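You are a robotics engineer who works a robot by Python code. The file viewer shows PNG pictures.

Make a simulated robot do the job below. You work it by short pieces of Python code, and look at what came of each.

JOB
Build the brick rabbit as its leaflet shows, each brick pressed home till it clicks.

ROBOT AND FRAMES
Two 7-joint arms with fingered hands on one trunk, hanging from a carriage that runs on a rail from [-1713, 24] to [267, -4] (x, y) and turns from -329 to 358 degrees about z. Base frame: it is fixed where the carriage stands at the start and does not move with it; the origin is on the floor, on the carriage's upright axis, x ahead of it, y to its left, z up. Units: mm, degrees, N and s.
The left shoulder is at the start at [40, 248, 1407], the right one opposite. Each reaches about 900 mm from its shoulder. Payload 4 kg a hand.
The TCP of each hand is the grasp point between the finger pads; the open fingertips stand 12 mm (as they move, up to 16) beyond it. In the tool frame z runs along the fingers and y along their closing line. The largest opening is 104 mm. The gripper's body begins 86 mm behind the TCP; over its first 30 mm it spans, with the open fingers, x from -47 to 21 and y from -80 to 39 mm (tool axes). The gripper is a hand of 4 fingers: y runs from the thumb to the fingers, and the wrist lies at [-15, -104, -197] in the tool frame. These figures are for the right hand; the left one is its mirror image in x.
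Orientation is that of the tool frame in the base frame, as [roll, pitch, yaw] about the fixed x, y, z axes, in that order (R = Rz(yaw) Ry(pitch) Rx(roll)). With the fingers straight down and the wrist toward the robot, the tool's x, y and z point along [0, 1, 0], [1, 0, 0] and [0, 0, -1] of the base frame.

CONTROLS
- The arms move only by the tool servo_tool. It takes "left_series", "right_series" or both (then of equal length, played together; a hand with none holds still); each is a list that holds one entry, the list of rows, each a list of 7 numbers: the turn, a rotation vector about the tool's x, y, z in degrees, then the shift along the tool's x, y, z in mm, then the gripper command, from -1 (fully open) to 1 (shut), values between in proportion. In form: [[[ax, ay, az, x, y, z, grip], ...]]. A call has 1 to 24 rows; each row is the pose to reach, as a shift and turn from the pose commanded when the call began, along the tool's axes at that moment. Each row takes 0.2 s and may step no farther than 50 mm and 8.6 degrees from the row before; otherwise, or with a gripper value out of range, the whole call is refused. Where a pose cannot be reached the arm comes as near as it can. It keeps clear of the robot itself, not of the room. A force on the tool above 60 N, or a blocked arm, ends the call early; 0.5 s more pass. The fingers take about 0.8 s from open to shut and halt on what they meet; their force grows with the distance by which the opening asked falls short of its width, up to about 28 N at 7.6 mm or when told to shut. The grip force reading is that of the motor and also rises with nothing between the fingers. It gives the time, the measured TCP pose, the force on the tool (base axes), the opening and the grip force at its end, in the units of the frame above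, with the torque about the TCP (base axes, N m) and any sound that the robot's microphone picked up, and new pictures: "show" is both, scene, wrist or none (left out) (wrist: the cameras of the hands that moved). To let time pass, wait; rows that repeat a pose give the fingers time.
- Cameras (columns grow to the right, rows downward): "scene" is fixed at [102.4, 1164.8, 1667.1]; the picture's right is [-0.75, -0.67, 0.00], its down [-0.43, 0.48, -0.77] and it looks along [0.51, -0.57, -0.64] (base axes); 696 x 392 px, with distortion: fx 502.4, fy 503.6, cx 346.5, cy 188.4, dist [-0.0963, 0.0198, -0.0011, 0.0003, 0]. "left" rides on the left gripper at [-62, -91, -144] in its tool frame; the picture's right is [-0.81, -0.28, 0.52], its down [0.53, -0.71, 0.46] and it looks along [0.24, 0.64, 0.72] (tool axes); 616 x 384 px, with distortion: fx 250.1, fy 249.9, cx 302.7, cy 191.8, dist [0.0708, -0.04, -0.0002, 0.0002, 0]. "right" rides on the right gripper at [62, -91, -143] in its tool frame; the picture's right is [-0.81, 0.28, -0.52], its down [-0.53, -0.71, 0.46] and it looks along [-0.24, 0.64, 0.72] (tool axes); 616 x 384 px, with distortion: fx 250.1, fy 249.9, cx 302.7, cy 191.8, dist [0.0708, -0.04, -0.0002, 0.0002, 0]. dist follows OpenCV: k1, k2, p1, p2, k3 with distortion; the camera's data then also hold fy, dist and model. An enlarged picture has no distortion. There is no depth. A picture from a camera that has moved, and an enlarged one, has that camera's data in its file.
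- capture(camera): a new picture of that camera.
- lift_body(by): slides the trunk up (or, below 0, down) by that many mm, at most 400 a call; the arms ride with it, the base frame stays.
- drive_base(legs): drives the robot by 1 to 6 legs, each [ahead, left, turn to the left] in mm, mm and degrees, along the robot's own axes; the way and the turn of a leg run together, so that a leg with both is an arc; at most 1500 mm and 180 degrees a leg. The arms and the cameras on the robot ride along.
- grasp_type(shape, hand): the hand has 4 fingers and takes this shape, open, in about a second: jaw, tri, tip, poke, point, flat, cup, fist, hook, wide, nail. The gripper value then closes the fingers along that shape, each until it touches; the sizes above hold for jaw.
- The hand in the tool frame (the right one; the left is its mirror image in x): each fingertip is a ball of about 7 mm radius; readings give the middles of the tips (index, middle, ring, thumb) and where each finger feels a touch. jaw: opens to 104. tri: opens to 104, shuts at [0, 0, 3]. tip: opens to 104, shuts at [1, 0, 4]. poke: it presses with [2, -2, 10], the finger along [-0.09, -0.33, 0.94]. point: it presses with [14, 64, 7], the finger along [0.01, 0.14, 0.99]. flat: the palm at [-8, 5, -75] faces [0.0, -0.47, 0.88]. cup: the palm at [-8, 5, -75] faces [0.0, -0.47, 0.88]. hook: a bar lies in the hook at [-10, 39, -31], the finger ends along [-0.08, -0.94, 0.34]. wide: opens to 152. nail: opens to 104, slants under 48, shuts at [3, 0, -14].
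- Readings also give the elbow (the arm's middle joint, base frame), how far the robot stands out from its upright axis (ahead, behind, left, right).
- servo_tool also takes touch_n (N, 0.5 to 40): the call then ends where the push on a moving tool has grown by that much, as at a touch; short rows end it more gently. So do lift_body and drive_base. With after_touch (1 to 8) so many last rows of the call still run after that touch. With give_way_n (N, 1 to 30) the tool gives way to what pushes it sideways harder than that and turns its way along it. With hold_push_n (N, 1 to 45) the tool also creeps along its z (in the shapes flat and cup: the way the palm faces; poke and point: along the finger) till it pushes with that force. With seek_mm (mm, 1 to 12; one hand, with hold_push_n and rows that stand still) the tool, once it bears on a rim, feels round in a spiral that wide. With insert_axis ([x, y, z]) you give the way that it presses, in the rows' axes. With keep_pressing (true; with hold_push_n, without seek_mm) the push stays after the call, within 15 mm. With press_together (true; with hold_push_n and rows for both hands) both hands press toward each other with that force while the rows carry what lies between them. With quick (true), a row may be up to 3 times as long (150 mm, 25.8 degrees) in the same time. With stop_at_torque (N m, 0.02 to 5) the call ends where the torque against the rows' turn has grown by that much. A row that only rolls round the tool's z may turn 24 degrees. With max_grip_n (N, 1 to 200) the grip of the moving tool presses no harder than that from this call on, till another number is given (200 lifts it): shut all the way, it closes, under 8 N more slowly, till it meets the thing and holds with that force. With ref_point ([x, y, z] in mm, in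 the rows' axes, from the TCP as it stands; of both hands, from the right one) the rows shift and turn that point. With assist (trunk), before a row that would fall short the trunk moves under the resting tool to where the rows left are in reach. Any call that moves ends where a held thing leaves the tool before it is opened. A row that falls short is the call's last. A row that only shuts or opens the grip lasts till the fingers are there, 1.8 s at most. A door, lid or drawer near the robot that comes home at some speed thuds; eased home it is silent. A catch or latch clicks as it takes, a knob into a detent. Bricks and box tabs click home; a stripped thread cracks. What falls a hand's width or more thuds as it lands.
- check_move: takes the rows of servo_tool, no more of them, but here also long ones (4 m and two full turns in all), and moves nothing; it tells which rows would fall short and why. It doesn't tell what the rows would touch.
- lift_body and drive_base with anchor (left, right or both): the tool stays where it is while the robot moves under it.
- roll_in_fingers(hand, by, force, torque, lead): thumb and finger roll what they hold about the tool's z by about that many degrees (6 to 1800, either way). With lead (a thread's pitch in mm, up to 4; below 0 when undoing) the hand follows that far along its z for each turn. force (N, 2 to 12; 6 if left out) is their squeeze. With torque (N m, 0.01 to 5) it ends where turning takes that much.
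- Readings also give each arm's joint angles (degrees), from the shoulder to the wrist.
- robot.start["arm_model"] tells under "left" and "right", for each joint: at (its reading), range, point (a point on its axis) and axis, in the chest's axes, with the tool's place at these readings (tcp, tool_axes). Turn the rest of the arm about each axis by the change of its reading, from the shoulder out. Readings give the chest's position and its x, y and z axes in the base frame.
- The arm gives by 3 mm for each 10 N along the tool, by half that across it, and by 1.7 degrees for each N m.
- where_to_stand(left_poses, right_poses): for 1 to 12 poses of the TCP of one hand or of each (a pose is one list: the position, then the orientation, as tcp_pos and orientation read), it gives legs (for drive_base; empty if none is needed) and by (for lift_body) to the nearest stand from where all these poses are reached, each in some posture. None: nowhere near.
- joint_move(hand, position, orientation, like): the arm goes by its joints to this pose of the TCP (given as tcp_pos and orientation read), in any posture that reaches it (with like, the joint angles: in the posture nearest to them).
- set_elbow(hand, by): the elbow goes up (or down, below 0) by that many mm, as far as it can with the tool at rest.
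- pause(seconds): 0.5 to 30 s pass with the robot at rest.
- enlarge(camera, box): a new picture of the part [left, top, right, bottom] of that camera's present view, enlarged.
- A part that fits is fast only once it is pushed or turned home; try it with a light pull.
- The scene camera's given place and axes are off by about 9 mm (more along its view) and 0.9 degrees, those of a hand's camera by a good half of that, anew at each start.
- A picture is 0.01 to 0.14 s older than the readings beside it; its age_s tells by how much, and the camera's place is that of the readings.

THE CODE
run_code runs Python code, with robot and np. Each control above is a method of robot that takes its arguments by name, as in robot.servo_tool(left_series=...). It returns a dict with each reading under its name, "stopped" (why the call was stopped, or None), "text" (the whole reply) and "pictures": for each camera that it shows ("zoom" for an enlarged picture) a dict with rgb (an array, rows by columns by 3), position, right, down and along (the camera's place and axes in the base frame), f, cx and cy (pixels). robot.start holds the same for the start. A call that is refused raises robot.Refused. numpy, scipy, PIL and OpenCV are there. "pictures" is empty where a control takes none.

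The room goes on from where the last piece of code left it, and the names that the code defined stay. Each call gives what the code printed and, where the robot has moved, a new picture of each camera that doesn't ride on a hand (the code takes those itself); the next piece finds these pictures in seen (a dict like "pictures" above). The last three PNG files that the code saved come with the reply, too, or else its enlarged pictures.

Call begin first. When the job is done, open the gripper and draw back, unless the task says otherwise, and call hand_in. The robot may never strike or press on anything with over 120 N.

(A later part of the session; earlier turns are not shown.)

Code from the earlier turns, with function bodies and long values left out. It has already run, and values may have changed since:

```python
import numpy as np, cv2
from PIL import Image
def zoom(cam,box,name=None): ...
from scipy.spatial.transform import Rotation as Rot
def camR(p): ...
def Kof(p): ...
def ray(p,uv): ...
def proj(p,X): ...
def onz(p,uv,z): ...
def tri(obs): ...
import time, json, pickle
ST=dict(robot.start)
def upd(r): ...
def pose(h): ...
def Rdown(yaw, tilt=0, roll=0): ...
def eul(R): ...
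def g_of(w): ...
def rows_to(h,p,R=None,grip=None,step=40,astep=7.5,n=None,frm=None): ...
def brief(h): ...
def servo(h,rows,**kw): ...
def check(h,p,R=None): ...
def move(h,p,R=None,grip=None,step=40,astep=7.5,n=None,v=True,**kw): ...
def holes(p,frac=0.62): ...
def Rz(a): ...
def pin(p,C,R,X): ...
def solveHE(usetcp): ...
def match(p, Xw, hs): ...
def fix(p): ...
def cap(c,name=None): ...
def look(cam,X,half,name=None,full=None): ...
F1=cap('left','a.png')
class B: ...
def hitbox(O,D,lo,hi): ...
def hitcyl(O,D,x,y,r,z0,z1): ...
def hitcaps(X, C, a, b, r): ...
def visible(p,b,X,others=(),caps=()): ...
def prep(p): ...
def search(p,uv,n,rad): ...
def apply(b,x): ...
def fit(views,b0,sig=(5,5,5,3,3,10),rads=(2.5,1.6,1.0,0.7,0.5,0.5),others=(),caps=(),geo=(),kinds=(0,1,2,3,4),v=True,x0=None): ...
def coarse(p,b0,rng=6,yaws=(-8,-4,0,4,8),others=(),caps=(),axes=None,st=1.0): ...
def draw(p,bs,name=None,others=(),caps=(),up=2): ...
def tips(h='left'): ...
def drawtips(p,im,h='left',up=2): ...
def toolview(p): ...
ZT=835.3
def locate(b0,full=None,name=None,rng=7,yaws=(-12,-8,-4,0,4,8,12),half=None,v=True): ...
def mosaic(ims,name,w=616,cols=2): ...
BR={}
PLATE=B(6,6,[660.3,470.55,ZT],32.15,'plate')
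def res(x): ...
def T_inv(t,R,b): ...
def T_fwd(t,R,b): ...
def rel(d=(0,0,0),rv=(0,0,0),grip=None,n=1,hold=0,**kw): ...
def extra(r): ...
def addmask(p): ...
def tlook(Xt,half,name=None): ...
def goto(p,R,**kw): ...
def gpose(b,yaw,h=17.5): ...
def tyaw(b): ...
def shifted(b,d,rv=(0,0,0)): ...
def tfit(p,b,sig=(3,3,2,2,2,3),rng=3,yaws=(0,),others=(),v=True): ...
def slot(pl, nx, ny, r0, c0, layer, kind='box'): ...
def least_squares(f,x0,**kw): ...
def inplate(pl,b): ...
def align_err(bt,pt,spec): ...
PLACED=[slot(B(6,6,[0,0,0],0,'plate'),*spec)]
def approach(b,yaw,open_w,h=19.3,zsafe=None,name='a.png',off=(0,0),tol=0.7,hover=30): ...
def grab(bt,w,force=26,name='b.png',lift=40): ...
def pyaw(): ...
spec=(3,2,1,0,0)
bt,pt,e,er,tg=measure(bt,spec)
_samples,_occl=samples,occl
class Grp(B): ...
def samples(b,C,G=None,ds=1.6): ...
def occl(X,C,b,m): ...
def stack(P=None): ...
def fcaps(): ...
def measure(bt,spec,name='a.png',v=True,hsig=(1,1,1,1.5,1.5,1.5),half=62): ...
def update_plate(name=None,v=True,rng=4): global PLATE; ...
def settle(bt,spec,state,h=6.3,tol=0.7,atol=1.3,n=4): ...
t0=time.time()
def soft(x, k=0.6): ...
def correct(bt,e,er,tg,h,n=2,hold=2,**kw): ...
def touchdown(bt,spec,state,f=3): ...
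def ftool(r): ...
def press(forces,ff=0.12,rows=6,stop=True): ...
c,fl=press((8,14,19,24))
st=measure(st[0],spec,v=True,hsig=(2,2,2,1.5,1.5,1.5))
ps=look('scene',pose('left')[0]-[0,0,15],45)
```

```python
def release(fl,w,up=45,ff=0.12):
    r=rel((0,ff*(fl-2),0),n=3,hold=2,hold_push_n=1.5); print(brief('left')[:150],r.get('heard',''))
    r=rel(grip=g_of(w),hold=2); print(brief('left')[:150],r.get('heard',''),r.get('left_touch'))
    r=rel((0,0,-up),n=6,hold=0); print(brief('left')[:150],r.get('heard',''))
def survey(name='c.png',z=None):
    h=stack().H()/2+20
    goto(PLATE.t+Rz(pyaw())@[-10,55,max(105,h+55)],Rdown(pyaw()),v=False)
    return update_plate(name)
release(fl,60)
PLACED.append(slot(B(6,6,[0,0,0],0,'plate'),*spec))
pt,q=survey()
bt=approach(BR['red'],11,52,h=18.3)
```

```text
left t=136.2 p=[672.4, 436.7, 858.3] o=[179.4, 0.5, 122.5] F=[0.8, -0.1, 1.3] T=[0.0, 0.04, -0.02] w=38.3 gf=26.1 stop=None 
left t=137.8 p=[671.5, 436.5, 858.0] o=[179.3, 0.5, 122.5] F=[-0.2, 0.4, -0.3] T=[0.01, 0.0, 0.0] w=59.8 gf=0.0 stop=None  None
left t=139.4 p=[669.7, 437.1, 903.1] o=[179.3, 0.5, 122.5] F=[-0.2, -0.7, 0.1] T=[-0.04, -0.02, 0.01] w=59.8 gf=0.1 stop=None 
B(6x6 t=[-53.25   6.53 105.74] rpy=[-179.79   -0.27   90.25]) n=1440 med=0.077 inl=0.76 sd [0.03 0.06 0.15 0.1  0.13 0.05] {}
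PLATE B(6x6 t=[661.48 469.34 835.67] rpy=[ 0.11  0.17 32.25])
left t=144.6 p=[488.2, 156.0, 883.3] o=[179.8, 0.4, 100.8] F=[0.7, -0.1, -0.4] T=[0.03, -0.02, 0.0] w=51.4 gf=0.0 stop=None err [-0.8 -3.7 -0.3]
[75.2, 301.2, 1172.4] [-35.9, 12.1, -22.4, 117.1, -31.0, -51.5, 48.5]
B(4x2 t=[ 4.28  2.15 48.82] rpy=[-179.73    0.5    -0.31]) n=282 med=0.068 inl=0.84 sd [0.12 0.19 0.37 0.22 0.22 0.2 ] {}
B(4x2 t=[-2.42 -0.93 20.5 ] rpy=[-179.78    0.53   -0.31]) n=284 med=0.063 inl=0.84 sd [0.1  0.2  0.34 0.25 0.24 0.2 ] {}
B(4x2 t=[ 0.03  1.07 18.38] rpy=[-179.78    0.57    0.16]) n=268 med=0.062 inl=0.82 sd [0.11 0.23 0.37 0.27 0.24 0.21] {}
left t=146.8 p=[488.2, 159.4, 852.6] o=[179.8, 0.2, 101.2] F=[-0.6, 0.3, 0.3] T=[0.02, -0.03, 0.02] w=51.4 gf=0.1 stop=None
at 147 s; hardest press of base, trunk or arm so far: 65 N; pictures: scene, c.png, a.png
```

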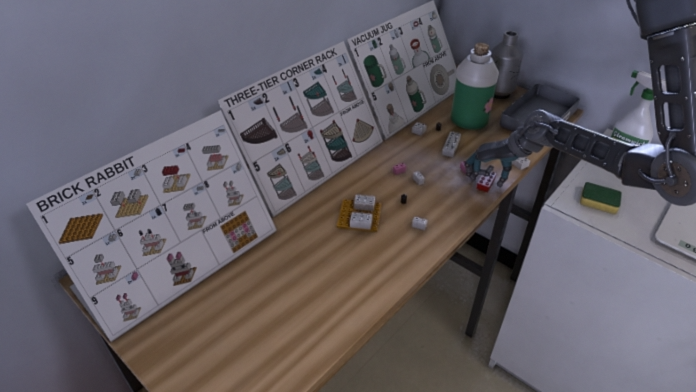

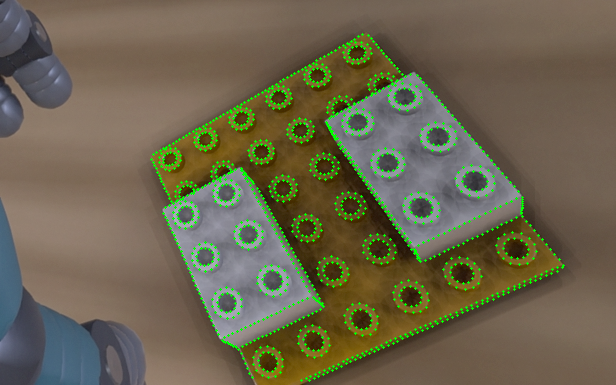

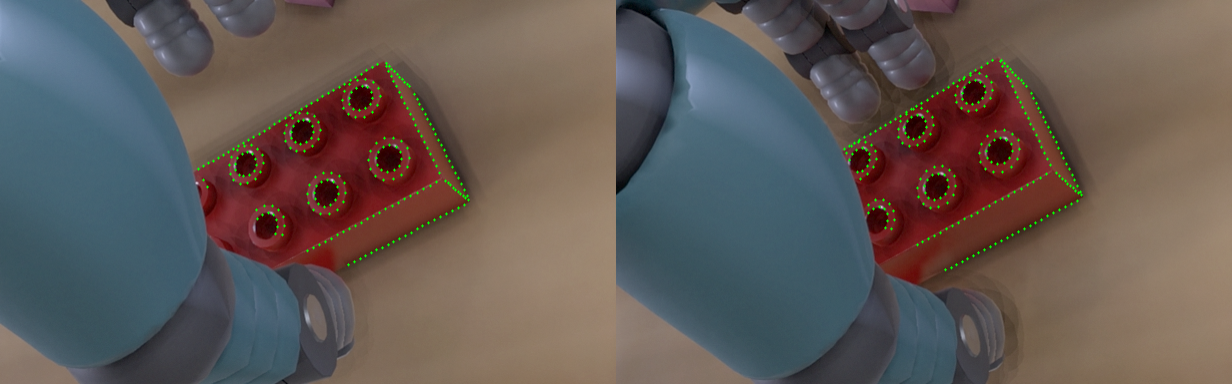

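```python
def carry(bt,spec,yaw=None,zs=None,hover=12):
    tg=slot(PLATE,*spec); top=ZT+stack().H()/2+24
    zs=zs or max(935,top+55)
    p0,R0=pose('left'); goto([p0[0],p0[1],zs],R0,v=False)
    goto([*tg.t[:2],zs],Rdown(pyaw()+(yaw or 0)))
    bt,pt,e,er,tg=measure(bt,spec,None)
    correct(bt,e,er,tg,hover,n=5)
    st=measure(bt,spec)
    bt,pt=st[:2]
    ps=look('scene',pose('left')[0]-[0,0,20],55); draw(ps,[T_fwd(*pose('left'),bt),T_fwd(*pose('left'),pt)],'c.png',up=1)
    return st
bt=grab(bt,32)
spec=(2,4,2,1,1)
st=carry(bt,spec)
```

```text
left t=149.6 p=[488.1, 159.3, 852.5] o=[179.8, 0.2, 101.2] F=[0.3, -0.5, -0.8] T=[0.02, 0.0, -0.05] w=24.4 gf=25.8 stop=None left_mean force: [-0.19, -0.17, 0.01] | left_touch: [[-8.7, 16.3, 4.2], [8.9, 16.0, 4.5], -, [0.3, -14.5, 3.0]] [[-8.9, 20.5, 4.2], [9.7, 20.4, 3.9], [25.1, -7.6, -63.5], [-0.2, -20.2, 2.0]]
B(4x2 t=[ 0.28  0.92 17.69] rpy=[-179.41    1.32   -2.09]) n=217 med=0.052 inl=0.87 sd [0.12 0.28 0.46 0.4  0.31 0.24] {}
left t=150.9 p=[488.0, 160.6, 890.7] o=[179.8, 0.1, 101.2] F=[0.3, 0.5, 0.2] T=[0.01, -0.02, 0.01] w=24.3 gf=26.2 stop=None left_touch: [[-9.7, 14.9, 3.5], [10.1, 15.8, 4.0], -, [0.1, -15.3, 2.2]]
B(4x2 t=[ 0.25  1.09 17.89] rpy=[-179.56    1.07   -1.93]) n=217 med=0.056 inl=0.84 sd [0.12 0.27 0.46 0.4  0.33 0.24] {}
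left t=154.1 p=[660.4, 468.9, 934.6] o=[-179.7, 0.2, 122.4] F=[0.7, 0.2, 0.4] T=[0.01, 0.0, 0.02] w=23.9 gf=26.3 stop=None err [-1.1 -0.4 -0.4]
B(4x2 t=[ 0.46  0.91 18.16] rpy=[-179.16    0.8    -1.5 ]) n=215 med=0.062 inl=0.85 sd [0.11 0.26 0.42 0.4  0.33 0.24] {}
B(6x6 t=[-0.97  1.7  98.26] rpy=[-179.83    0.03   90.09]) n=1128 med=0.074 inl=0.76 sd [0.05 0.06 0.17 0.12 0.13 0.05] {}
ERR [-0.76  1.66 55.89] [0.62 0.88 1.59]
cmd [-0.81  0.21 43.9 ] [-0.58 -0.32  1.29] [0.4, 0.0, 0.5] None
B(4x2 t=[ 0.61  0.86 18.09] rpy=[-179.05    0.6    -0.8 ]) n=216 med=0.053 inl=0.86 sd [0.11 0.25 0.41 0.38 0.32 0.23] {}
B(6x6 t=[-0.37  0.71 54.85] rpy=[-179.54   -0.61   89.01]) n=901 med=0.087 inl=0.68 sd [0.05 0.06 0.17 0.14 0.15 0.06] {}
ERR [-0.23  1.27 12.55] [ 0.14  0.34 -0.19]
at 156 s; hardest press of base, trunk or arm so far: 65 N; pictures: scene, b.png, a.png, c.png
```

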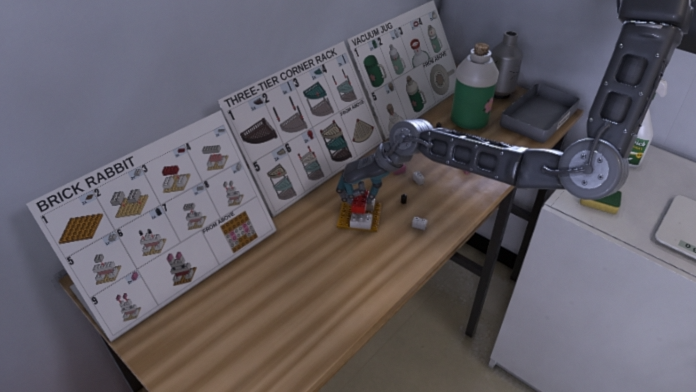

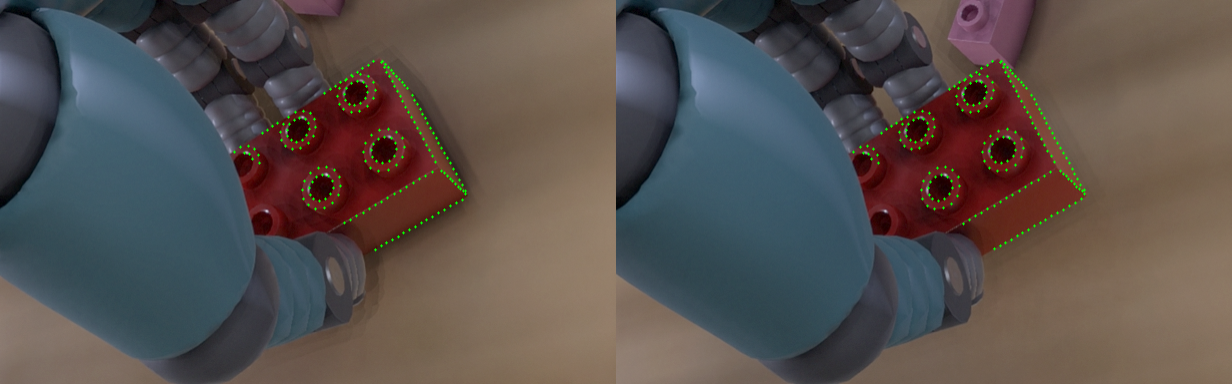

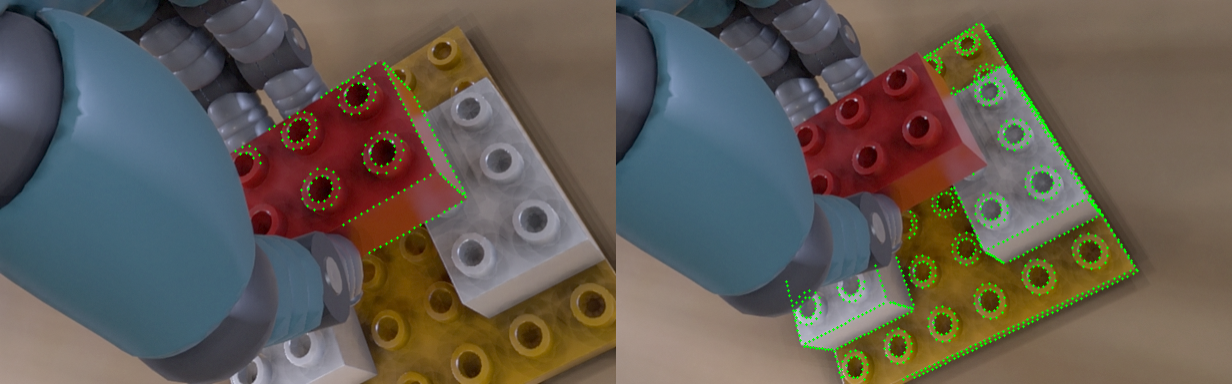

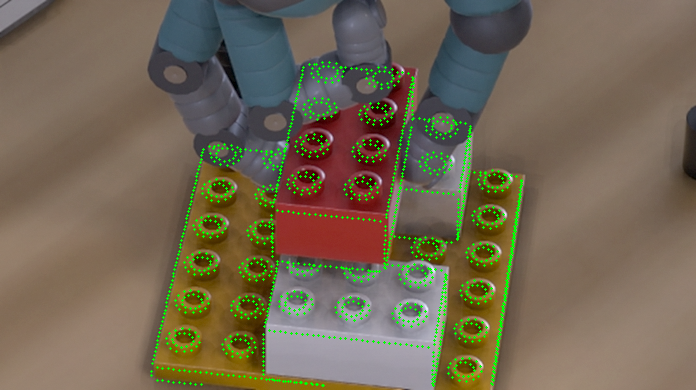

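```python
_=fit([q],pt,sig=(2,2,2,1,1,1),rads=(.7,.5,.4),geo=('H','Hp','hs','gap'),caps=())
st=settle(st[0],spec,st,n=3)
if np.hypot(*st[2][:2])<0.9: st=touchdown(st[0],spec,st)
```

```text
B(6x6 t=[-53.23   6.59 105.48] rpy=[-179.75   -0.31   90.24]) n=1435 med=0.067 inl=0.83 sd [0.03 0.08 0.46 0.19 0.14 0.05] {'H': np.float64(18.7), 'Hp': np.float64(4.63), 'hs': np.float64(4.04), 'gap': np.float64(0.25)}
cmd [-0.62  0.06  6.26] [-0. -0. -0.] [-0.8, 0.3, 0.2] None
ERR [-0.03  0.24  6.43] [ 0.11  0.37 -0.24]
left t=158.3 p=[662.0, 467.8, 880.8] o=[179.6, 0.5, 121.2] F=[0.7, -0.3, 0.1] T=[-0.02, 0.02, 0.04] w=23.5 gf=26.1 stop=stopped in row 7 (left hand): the force on the too 
ERR [0.44 0.2  2.43] [-0.04  0.45  0.05]
at 158 s; hardest press of base, trunk or arm so far: 65 N; pictures: scene, a.png
```

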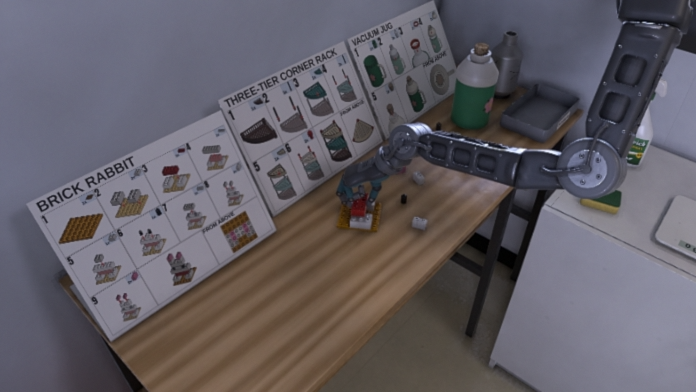

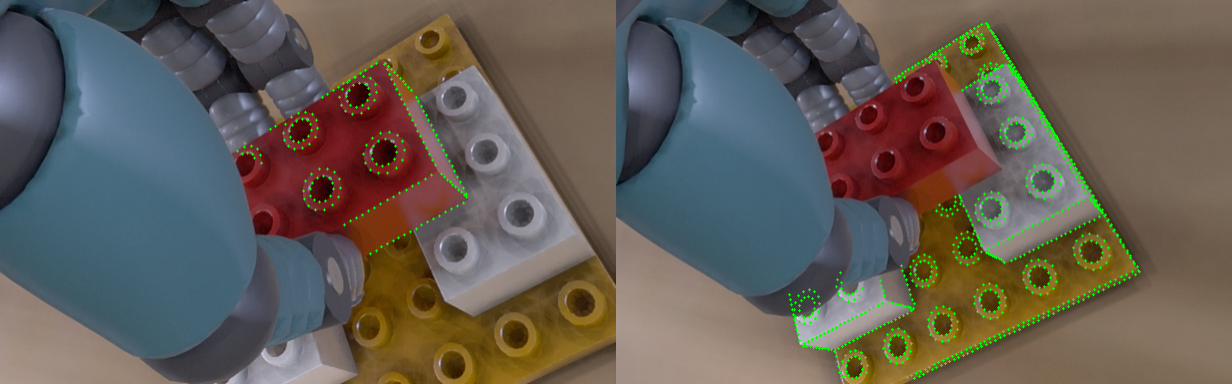

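```python
c,fl=press((8,13,18,23),ff=0.15)
st=measure(st[0],spec,v=True,hsig=(2,2,2,1.5,1.5,1.5))
ps=look('scene',pose('left')[0]-[0,0,15],40); draw(ps,[],'b.png',up=1)
```

```text
8 p [661.6, 469.3, 880.3] Ft [ 0.36 -2.33 -7.98] T [-0.01, 0.02, 0.0] w 23.5 [[-8.4, 16.3, 3.7], [8.6, 16.2, 4.0], None, [1.2, -16.0, 3.3]]   None
13 p [661.1, 467.9, 876.7] Ft [ -0.2   -2.77 -11.35] T [0.0, 0.0, 0.03] w 23.6 [[-7.7, 15.8, 3.8], [9.3, 16.8, 4.8], None, [1.3, -16.1, 2.9]] HEARD click None
B(4x2 t=[ 0.68  0.41 17.34] rpy=[-179.03    0.69   -0.76]) n=216 med=0.057 inl=0.87 sd [0.12 0.27 0.43 0.38 0.33 0.24] {}
B(6x6 t=[ 0.71 -0.48 40.75] rpy=[-179.41   -0.99   89.28]) n=843 med=0.096 inl=0.67 sd [0.06 0.06 0.17 0.13 0.15 0.07] {}
ERR [ 0.48  0.2  -0.78] [ 0.1  -0.02  0.06]
at 161 s; hardest press of base, trunk or arm so far: 65 N; pictures: scene, a.png, b.png
```

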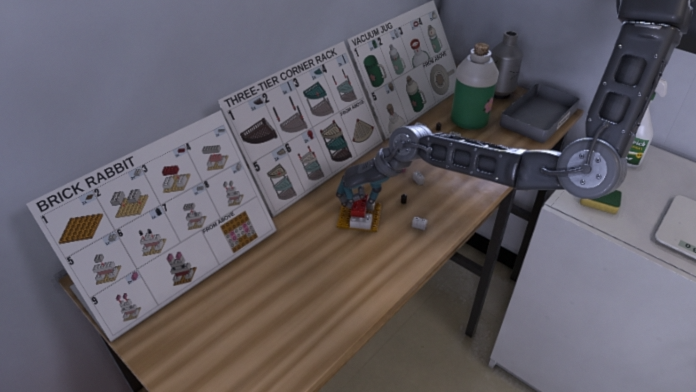

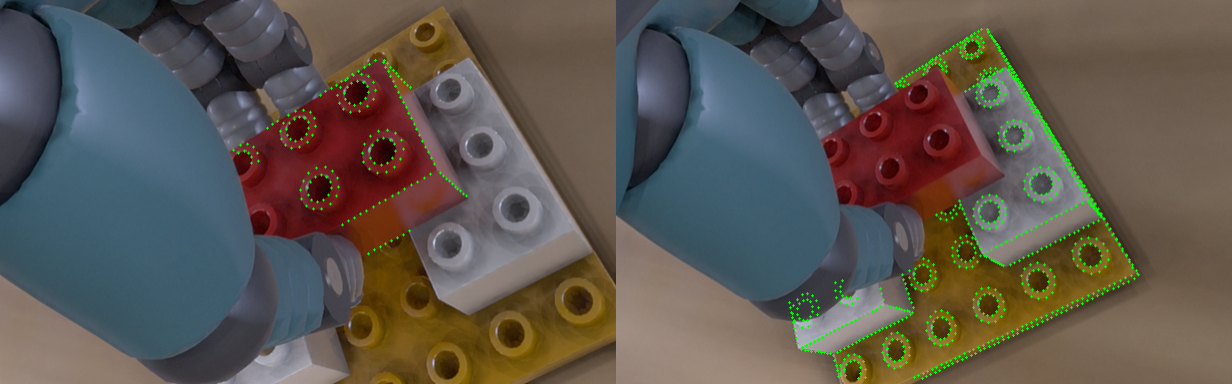

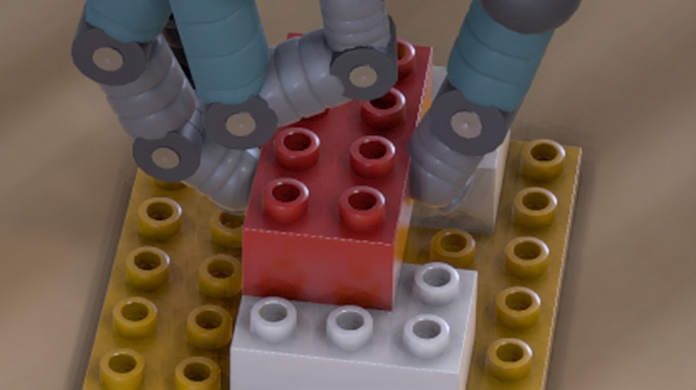

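```python
r=rel((0,-0.8,0),n=3,hold=3,hold_push_n=19); print(brief('left'),r.get('heard','')); fl=19
release(fl,46,ff=0.15)
PLACED.append(slot(B(6,6,[0,0,0],0,'plate'),*spec))
pt,q=survey()
goto([600,200,990],Rdown(0)); F=cap('left','a.png')
ps=look('scene',[700,-20,930],170,'b.png')
```

```text
left t=162.4 p=[661.2, 469.3, 874.8] o=[179.1, 0.6, 121.2] F=[-3.3, -1.1, 19.7] T=[-0.03, 0.09, 0.06] w=23.6 gf=26.1 stop=None 
left t=163.7 p=[660.6, 469.1, 876.9] o=[179.4, 0.4, 121.2] F=[-1.0, -0.8, 2.0] T=[0.0, -0.01, -0.01] w=23.2 gf=26.3 stop=None 
left t=165.2 p=[660.7, 469.2, 876.5] o=[179.5, 0.4, 121.2] F=[1.0, 1.1, -0.1] T=[0.0, 0.01, -0.01] w=46.4 gf=0.0 stop=None  None
left t=166.9 p=[660.9, 467.3, 922.3] o=[179.5, 0.4, 121.2] F=[0.0, -0.4, -0.9] T=[0.0, 0.01, -0.03] w=46.4 gf=0.1 stop=None 
B(6x6 t=[-55.22   9.64 103.17] rpy=[-179.79   -0.2    90.5 ]) n=1439 med=0.084 inl=0.72 sd [0.03 0.06 0.15 0.08 0.1  0.05] {}
PLATE B(6x6 t=[661.37 467.91 835.83] rpy=[ 0.01  0.2  31.7 ])
left t=169.9 p=[599.3, 199.7, 989.2] o=[180.0, -0.6, 90.2] F=[0.0, 0.3, 0.1] T=[-0.03, -0.02, 0.03] w=46.4 gf=0.0 stop=None err [-0.7 -0.3 -0.8]
at 170 s; hardest press of base, trunk or arm so far: 65 N; pictures: scene, c.png, a.png, b.png
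```

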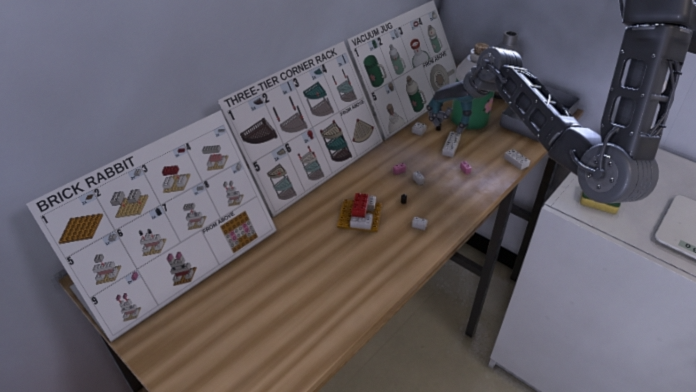

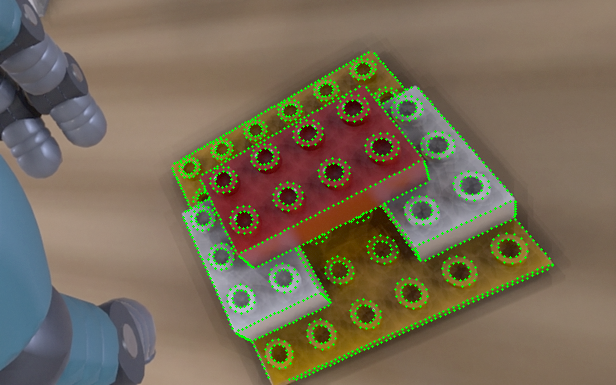

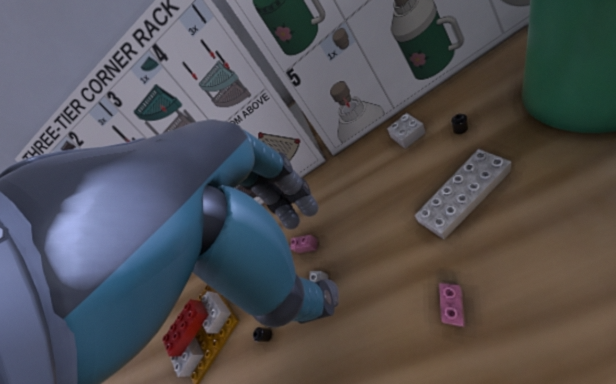

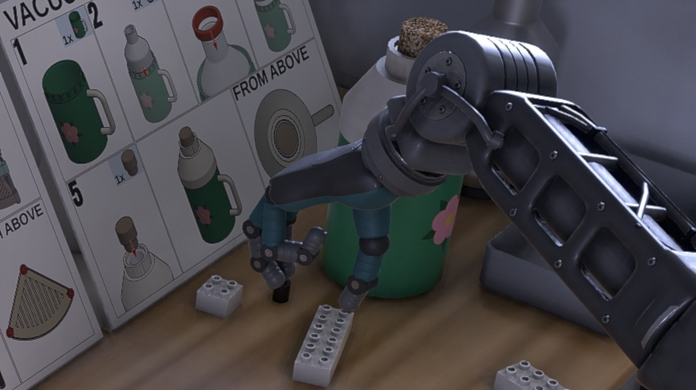

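```python
pts=[onz(F,u,ZT) for u in [(526,108),(535,119),(552,127),(575,131),(600,132)]]+[onz(ps,u,ZT) for u in [(328,272),(345,288),(380,297),(415,295),(440,282)]]
pts=np.array(pts); print(pts)
s=least_squares(lambda x:np.hypot(pts[:,0]-x[0],pts[:,1]-x[1])-x[2],[690,-60,55]); print(s.x,s.fun); JUG=s.x
print([onz(F,u,ZT) for u in [(333,154),(430,90),(525,26),(325,162),(275,200)]])
print([onz(ps,u,ZT) for u in [(110,332),(200,280),(300,218)]])
Ss=fix(dict(robot.start['pictures']['scene'],cam='scene')); Ls=fix(dict(robot.start['pictures']['left'],cam='left'))
print(tri([(Ss,(347,40)),(fix(dict(robot.start['pictures']['scene'],cam='scene')),(347,40)),(F1,(340,-5))]) if False else '')
print('leaflet2 top-left',tri([(Ss,(219,99)),(Ls,(211,55))]),'rabbit top-right',tri([(Ss,(219,111)),(Ls,(206,67))]))
im=draw(ps,[],up=1)
for z in (0,50,100,150,180):
    X=np.array([[JUG[0]+JUG[2]*np.cos(a),JUG[1]+JUG[2]*np.sin(a),ZT+z] for a in np.linspace(0,6.28,60)])
    for u in proj(ps,X): cv2.circle(im,tuple(u.round().astype(int).tolist()),1,(255,0,0),-1)
Image.fromarray(im).save('a.png')
```

```text
[[702.56 -30.95 835.3 ]
 [685.39 -26.4  835.3 ]
 [667.87 -28.68 835.3 ]
 [652.25 -37.05 835.3 ]
 [639.17 -48.6  835.3 ]
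 [713.46 -41.93 835.3 ]
 [686.59 -28.41 835.3 ]
 [653.81 -36.59 835.3 ]
 [630.75 -61.09 835.3 ]
 [623.95 -96.49 835.3 ]]
[681.19 -85.41  56.99] [ 1.52  2.18  1.29 -0.62 -1.12 -2.83  0.27 -1.01 -0.98  1.32]
[array([812.83, 173.71, 835.3 ]), array([808.15,  13.17, 835.3 ]), array([ 806.77, -113.63,  835.3 ]), array([808.09, 191.15, 835.3 ]), array([800.38, 297.98, 835.3 ])]
[array([809.7 , 174.68, 835.3 ]), array([797.85,  49.9 , 835.3 ]), array([ 787.76, -109.84,  835.3 ])]

leaflet2 top-left (array([ 957.14,  607.26, 1100.89]), [3.1, 3.1]) rabbit top-right (array([ 928.98,  630.36, 1095.11]), [0.4, 0.4])
at 170 s; hardest press of base, trunk or arm so far: 65 N; pictures: a.png
```

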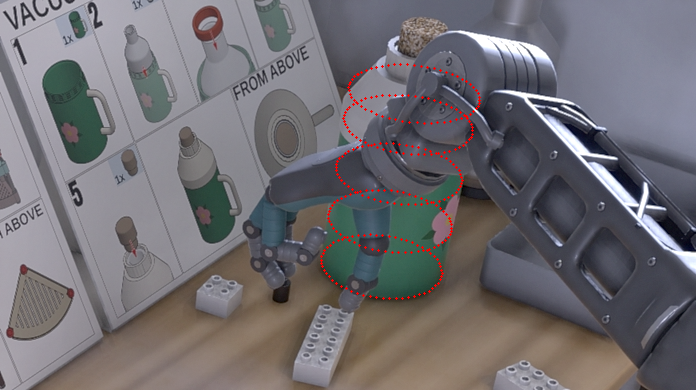

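```python
bt=approach(BR['w26'],19.2,50,h=18.3,zsafe=960)
ps=look('scene',[650,40,930],170,'b.png')
```

```text
left t=172.1 p=[645.2, 77.4, 882.6] o=[180.0, 0.4, 109.4] F=[0.2, 0.0, 0.7] T=[-0.01, 0.01, -0.05] w=49.2 gf=0.0 stop=None err [-1.   0.  -0.7]
[287.2, 294.7, 1133.1] [3.9, 12.7, -44.3, 92.6, -22.6, -71.2, 70.3]
B(6x2 t=[-0.24  2.18 47.32] rpy=[179.81   0.39   0.29]) n=373 med=0.041 inl=0.92 sd [0.08 0.16 0.31 0.21 0.21 0.15] {}
B(6x2 t=[-0.21 -0.67 23.35] rpy=[179.67   0.41  -0.2 ]) n=350 med=0.047 inl=0.88 sd [0.09 0.19 0.33 0.25 0.24 0.18] {}
B(6x2 t=[-0.09  0.53 18.44] rpy=[179.57   0.37  -0.13]) n=340 med=0.041 inl=0.90 sd [0.09 0.2  0.32 0.25 0.24 0.19] {}
left t=174.1 p=[646.2, 77.9, 853.0] o=[-179.9, 0.5, 109.0] F=[0.4, 0.2, 0.1] T=[0.01, 0.01, -0.03] w=49.2 gf=0.0 stop=None
at 174 s; hardest press of base, trunk or arm so far: 65 N; pictures: scene, a.png, b.png
```

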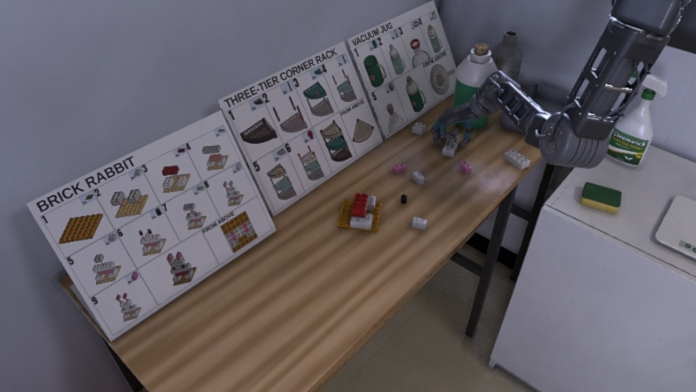

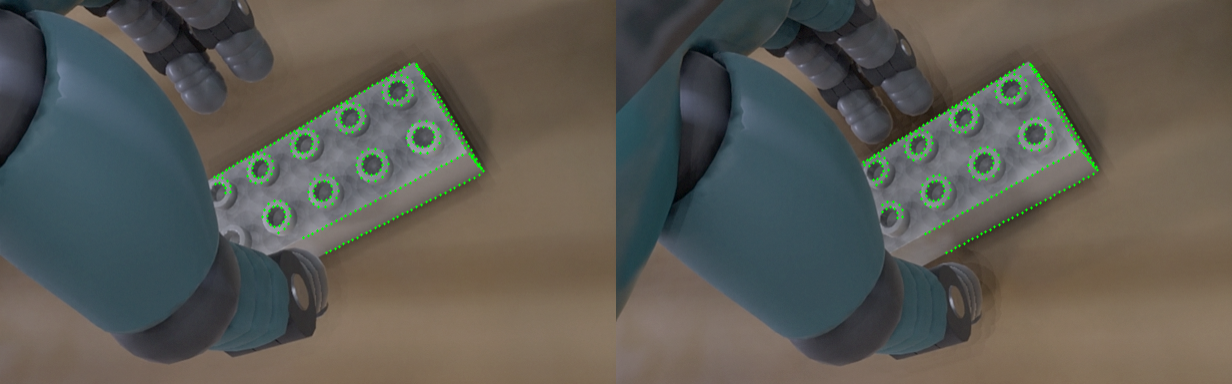

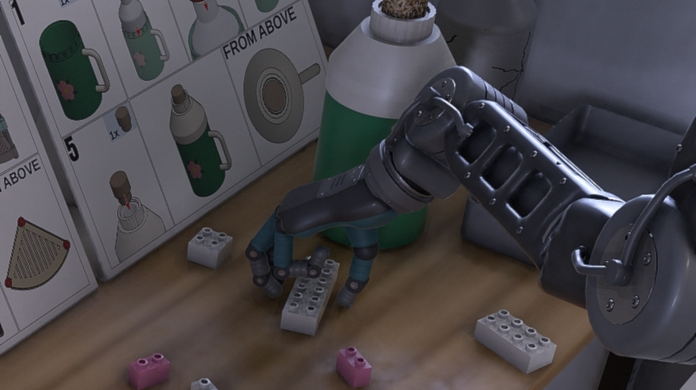

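```python
bt=grab(bt,32)
spec=(2,6,2,0,2)
st=carry(bt,spec,zs=955)
```

```text
left t=176.9 p=[646.4, 77.8, 853.4] o=[-180.0, 0.5, 109.0] F=[-0.1, 0.1, -0.1] T=[-0.01, 0.0, 0.02] w=23.9 gf=26.1 stop=None left_mean force: [0.04, 0.22, 0.22] | left_touch: [[-8.0, 17.6, 3.9], [9.2, 15.4, 4.0], -, [-0.1, -15.0, 3.0]] [[-7.5, 20.7, 4.1], [9.0, 20.6, 4.2], [25.1, -7.1, -62.2], [-1.5, -20.1, 2.1]]
B(6x2 t=[-0.26  1.29 18.38] rpy=[-179.43    0.6    -2.05]) n=275 med=0.045 inl=0.87 sd [0.1  0.28 0.45 0.35 0.34 0.25] {}
left t=178.3 p=[646.3, 77.0, 893.3] o=[-179.9, 0.5, 109.0] F=[-0.3, -1.3, 0.5] T=[0.0, -0.02, -0.02] w=23.6 gf=25.7 stop=None left_touch: [[-9.4, 16.6, 4.4], [9.2, 15.8, 3.7], -, [0.1, -14.9, 4.1]]
B(6x2 t=[-0.42  1.1  18.35] rpy=[-179.41    0.81   -0.44]) n=296 med=0.055 inl=0.85 sd [0.09 0.25 0.42 0.37 0.33 0.24] {}
left t=181.7 p=[659.7, 464.9, 954.9] o=[-179.8, -0.2, 121.6] F=[0.0, 0.0, -0.4] T=[0.02, -0.01, 0.02] w=23.6 gf=25.8 stop=None err [-1.7 -3.  -0.1]
B(6x2 t=[-0.42  0.98 18.63] rpy=[-179.1     0.73   -0.3 ]) n=298 med=0.068 inl=0.74 sd [0.09 0.24 0.4  0.39 0.33 0.24] {}
B(6x6 t=[  1.54   2.91 119.4 ] rpy=[179.9    0.04  90.08]) n=1031 med=0.091 inl=0.73 sd [0.06 0.07 0.25 0.13 0.11 0.06] {}
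ERR [-1.86 -2.14 57.37] [0.83 0.94 0.39]
cmd [ 1.63  1.08 45.39] [-0.64 -0.53 -0.  ] [1.0, 0.5, 0.2] None
B(6x2 t=[-0.38  0.97 18.59] rpy=[-179.18    0.79   -0.26]) n=298 med=0.061 inl=0.79 sd [0.09 0.24 0.39 0.38 0.33 0.23] {}
B(6x6 t=[-1.04 -0.34 74.53] rpy=[-179.86   -1.05   90.13]) n=887 med=0.109 inl=0.62 sd [0.06 0.08 0.25 0.17 0.15 0.07] {}
ERR [ 0.28  0.79 12.55] [ 0.65 -0.23  0.4 ]
at 183 s; hardest press of base, trunk or arm so far: 65 N; pictures: scene, b.png, a.png, c.png
```

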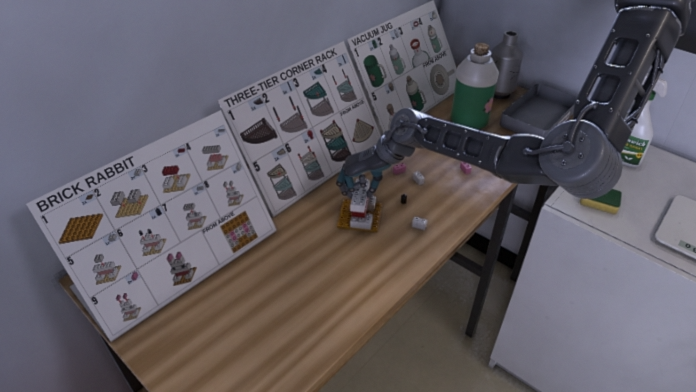

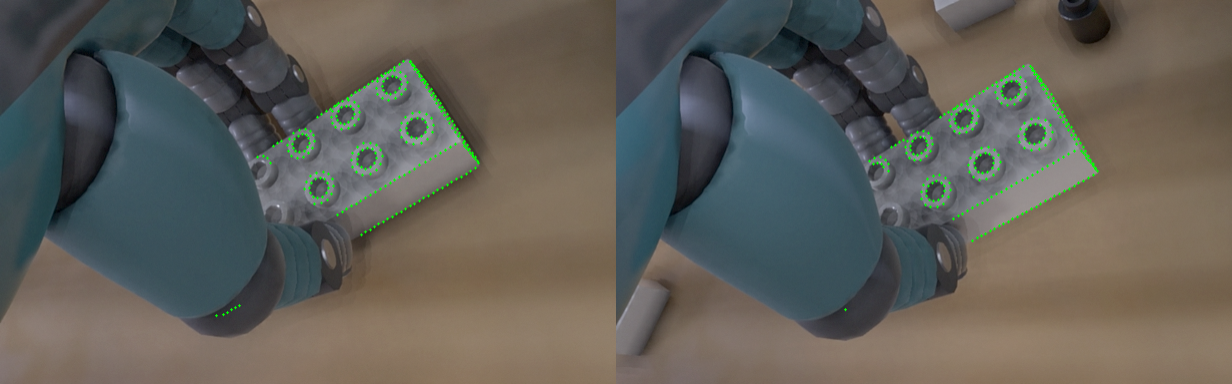

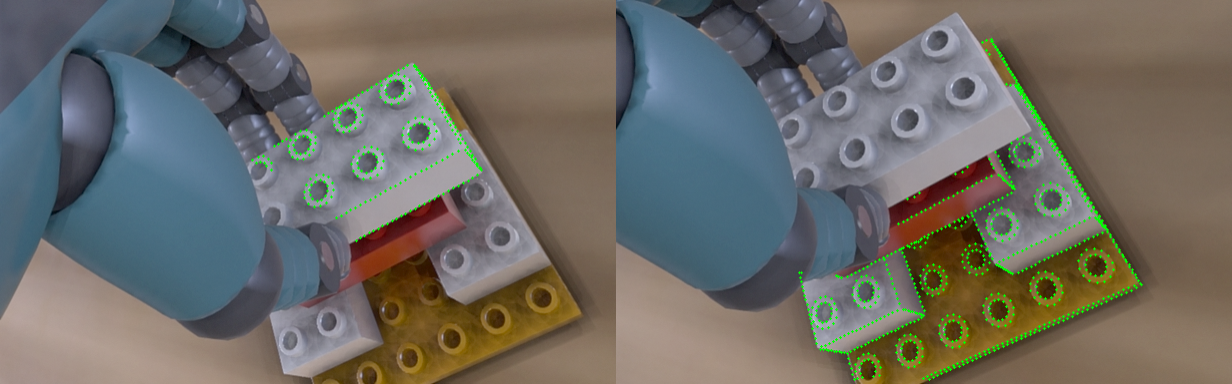

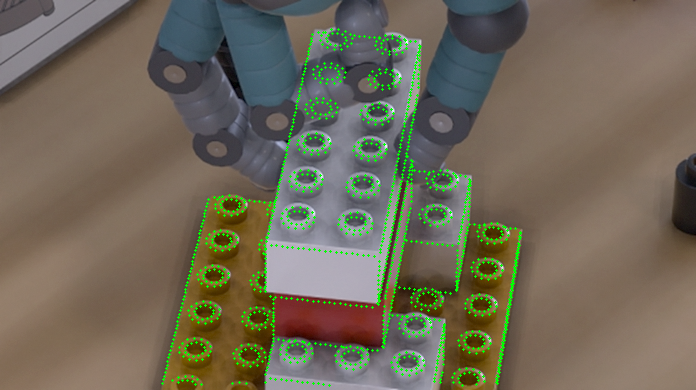

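```python
st=settle(st[0],spec,st,n=3)
if np.hypot(*st[2][:2])<0.9: st=touchdown(st[0],spec,st)
ps=look('scene',pose('left')[0]-[0,0,25],45); draw(ps,[],'b.png',up=1)
```

```text
cmd [-0.27 -0.26  6.25] [ 0.   -0.35 -0.01] [0.5, 0.4, 0.5] None
ERR [ 0.32 -1.05  6.27] [ 0.2  -0.44  2.56]
cmd [ 0.57 -0.12 -0.03] [ 0.02 -0.04  2.26] [-0.4, 0.1, -0.1] None
ERR [0.22 0.12 6.39] [ 0.41 -0.51  0.91]
left t=186.3 p=[659.1, 469.4, 901.5] o=[179.1, 0.6, 119.8] F=[-0.3, -0.3, 0.7] T=[0.01, -0.02, 0.03] w=24.0 gf=25.5 stop=stopped in row 6 (left hand): the force on the to 
ERR [-0.38  0.92  3.86] [ 0.03 -0.39 -0.33]
at 186 s; hardest press of base, trunk or arm so far: 65 N; pictures: scene, a.png, b.png
```

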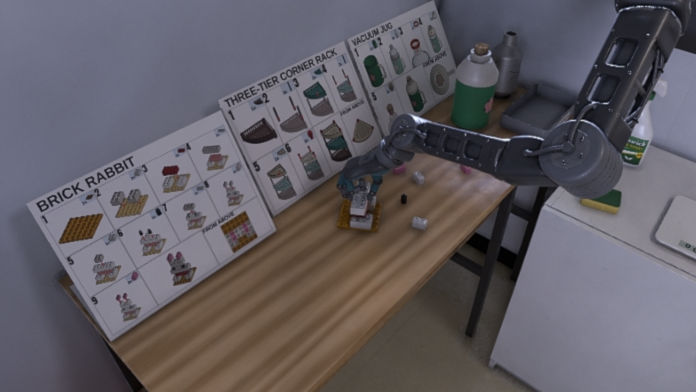

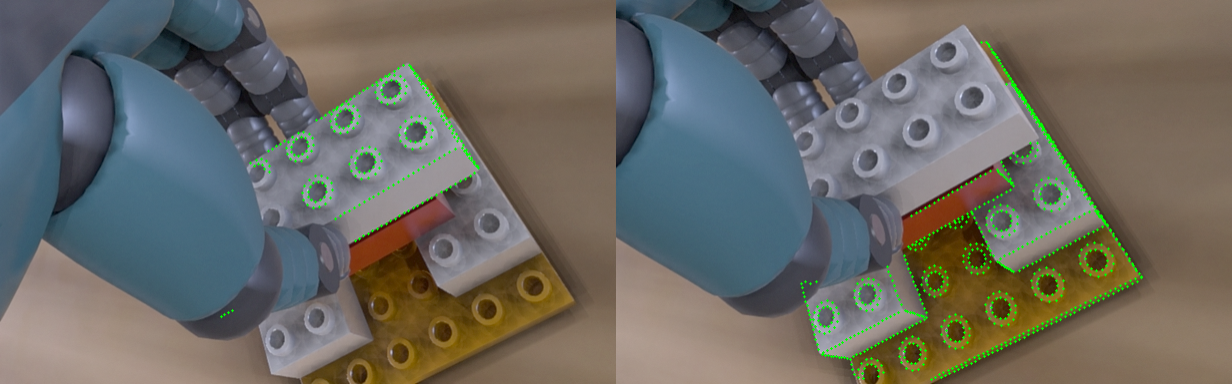

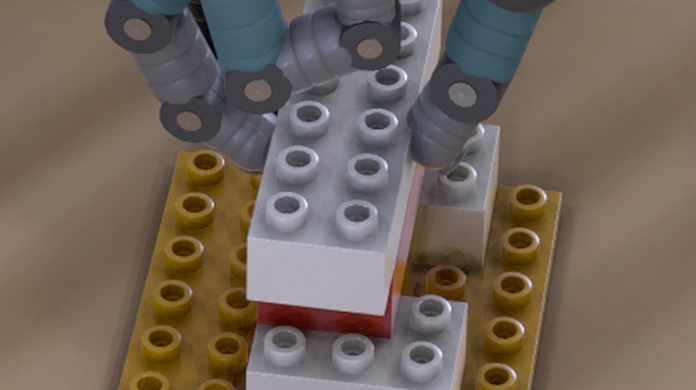

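```python
BIAS=np.array([0.35,0.18])
def nudge(st,spec,f=2.5,g=0.6):
    bt,pt,e,er,tg=st
    d=-tg.R@np.r_[(e[:2]-BIAS)*g,0]; rv=-(tg.R@[0,0,er[2]*0.6 if abs(er[2])>0.6 else 0])
    r=rel(d,rv,n=2,hold=3,hold_push_n=f); print('nudge',d,rv,ftool(r),r.get('heard',''))
    return measure(bt,spec,v=False)
st=nudge(st,spec)
if st[2][2]>3.2: st=nudge(st,spec)
```

```text
nudge [-0.43  0.45  0.01] [-0. -0. -0.] [ 0.53 -0.16 -2.04] 
ERR [ 0.14 -0.06  3.26] [ 0.13 -0.24 -0.  ]
nudge [0.15 0.12 0.  ] [-0. -0. -0.] [ 0.12 -0.79 -2.47] 
ERR [ 0.13 -0.06  3.25] [ 0.09 -0.22 -0.  ]
at 189 s; hardest press of base, trunk or arm so far: 65 N; pictures: scene, a.png
```

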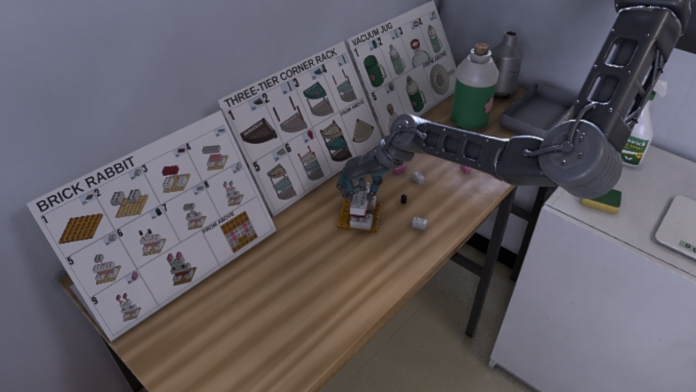

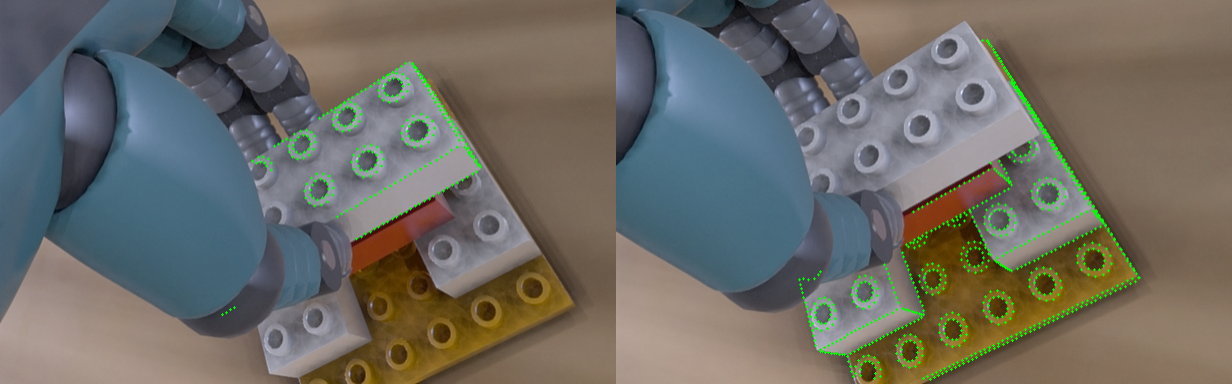

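```python
c,fl=press((8,14,20,25,29),ff=0.17)
st=measure(st[0],spec,v=True,hsig=(2,2,2,1.5,1.5,1.5))
ps=look('scene',pose('left')[0]-[0,0,25],45); draw(ps,[],'b.png',up=1)
```

```text
8 p [660.0, 469.1, 899.0] Ft [ 0.35 -1.48 -7.94] T [0.0, 0.03, 0.02] w 24.0 [[-8.1, 16.1, 4.7], [8.6, 15.2, 4.1], None, [-0.4, -14.2, 3.1]]   None
14 p [659.8, 468.8, 899.9] Ft [ -0.26  -1.22 -13.47] T [-0.03, 0.04, 0.04] w 24.2 [[-7.7, 15.5, 3.0], [9.4, 15.8, 3.7], None, [0.1, -16.4, 3.4]]   None
20 p [660.9, 469.1, 898.2] Ft [  0.1   -2.99 -20.26] T [-0.05, 0.05, 0.03] w 25.3 [[-7.5, 16.0, 2.5], [9.3, 15.5, 3.3], None, [-0.4, -15.7, 2.5]]   None
25 p [660.9, 469.1, 895.2] Ft [  0.87  -2.27 -24.08] T [-0.05, 0.05, 0.03] w 25.5 [[-8.6, 15.7, 3.1], [9.0, 15.5, 2.7], None, [-0.2, -16.4, 1.8]] HEARD click None
B(6x2 t=[ 0.23  0.15 16.52] rpy=[-178.89    0.66   -1.26]) n=291 med=0.055 inl=0.82 sd [0.09 0.26 0.43 0.37 0.34 0.24] {}
B(6x6 t=[ 0.81 -1.48 59.35] rpy=[-179.21   -1.66   88.65]) n=812 med=0.105 inl=0.62 sd [0.07 0.08 0.25 0.19 0.16 0.07] {}
ERR [ 0.38 -0.03 -0.54] [-0.12 -0.55 -0.08]
at 194 s; hardest press of base, trunk or arm so far: 65 N; pictures: scene, a.png, b.png
```

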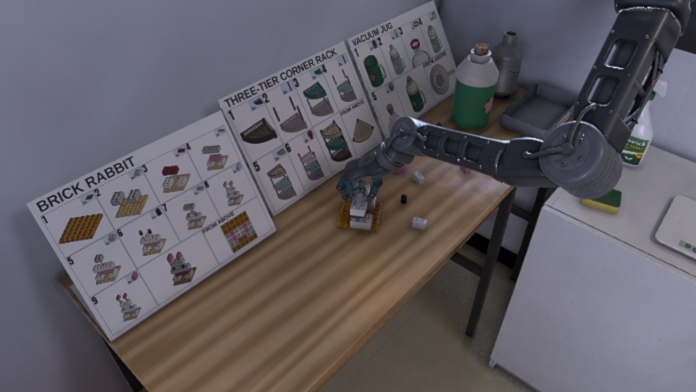

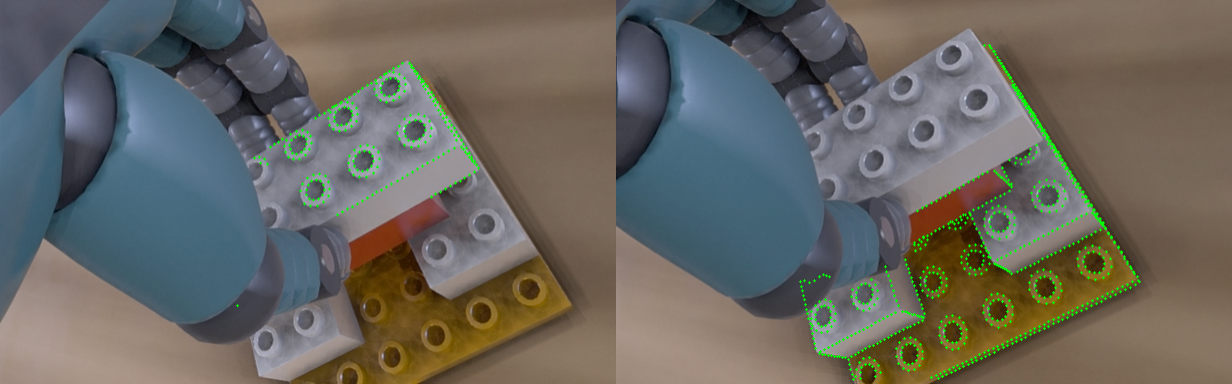

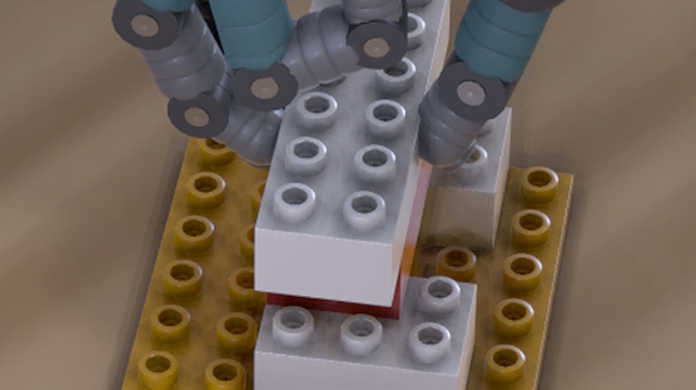

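```python
release(fl,46,ff=0.17)
PLACED.append(slot(B(6,6,[0,0,0],0,'plate'),*spec))
pt,q=survey()
goto([640,330,990],Rdown(-30)); print(ST['left_elbow'],ST['left_joint angles'])
b=BR['w22']
for yaw in (-82.2,7.8):
    t,R=gpose(b,yaw,18); print(check('left',t,R))
print(robot.where_to_stand(left_poses=[[*t,*eul(Rdown(-82.2))],[723,27,853,*eul(Rdown(-45))]])['text'])
```

```text
left t=195.4 p=[658.3, 468.4, 897.4] o=[179.1, 0.6, 119.8] F=[-0.1, -0.4, 2.7] T=[0.03, -0.03, 0.01] w=25.0 gf=25.9 stop=None 
left t=196.9 p=[658.9, 467.7, 895.9] o=[179.1, 0.6, 119.8] F=[0.4, 0.3, 0.7] T=[0.0, 0.01, -0.03] w=47.3 gf=0.0 stop=None  None
left t=198.6 p=[658.2, 466.6, 941.5] o=[179.2, 0.6, 119.8] F=[-0.3, 0.3, 0.0] T=[-0.01, -0.01, 0.0] w=47.3 gf=0.0 stop=None 
B(6x6 t=[-53.62   8.34 120.93] rpy=[-179.77    0.11   90.48]) n=1356 med=0.092 inl=0.71 sd [0.04 0.07 0.18 0.07 0.09 0.07] {}
PLATE B(6x6 t=[659.96 467.62 836.33] rpy=[ 0.03  0.09 31.12])
left t=201.8 p=[638.6, 330.6, 988.8] o=[179.9, -0.1, 59.9] F=[0.2, -0.7, 0.4] T=[-0.02, 0.02, 0.03] w=47.3 gf=0.1 stop=None err [-1.4  0.6 -1.2]
[260.8, 544.0, 1320.3] [-2.4, 69.2, -28.9, 110.7, 56.0, -33.5, 2.4]
every row is in reach
left fingertips at the last pose, as now bent (base frame): [[757.0, 44.0, 847.0], [774.0, 46.0, 847.0], [785.0, 85.0, 906.0], [757.0, 106.0, 848.0]]
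every row is in reach
left fingertips at the last pose, as now bent (base frame): [[792.0, 71.0, 847.0], [789.0, 88.0, 847.0], [751.0, 98.0, 906.0], [729.0, 70.0, 848.0]]
legs: []
by: -300.0
at 202 s; hardest press of base, trunk or arm so far: 65 N; pictures: scene, c.png
```

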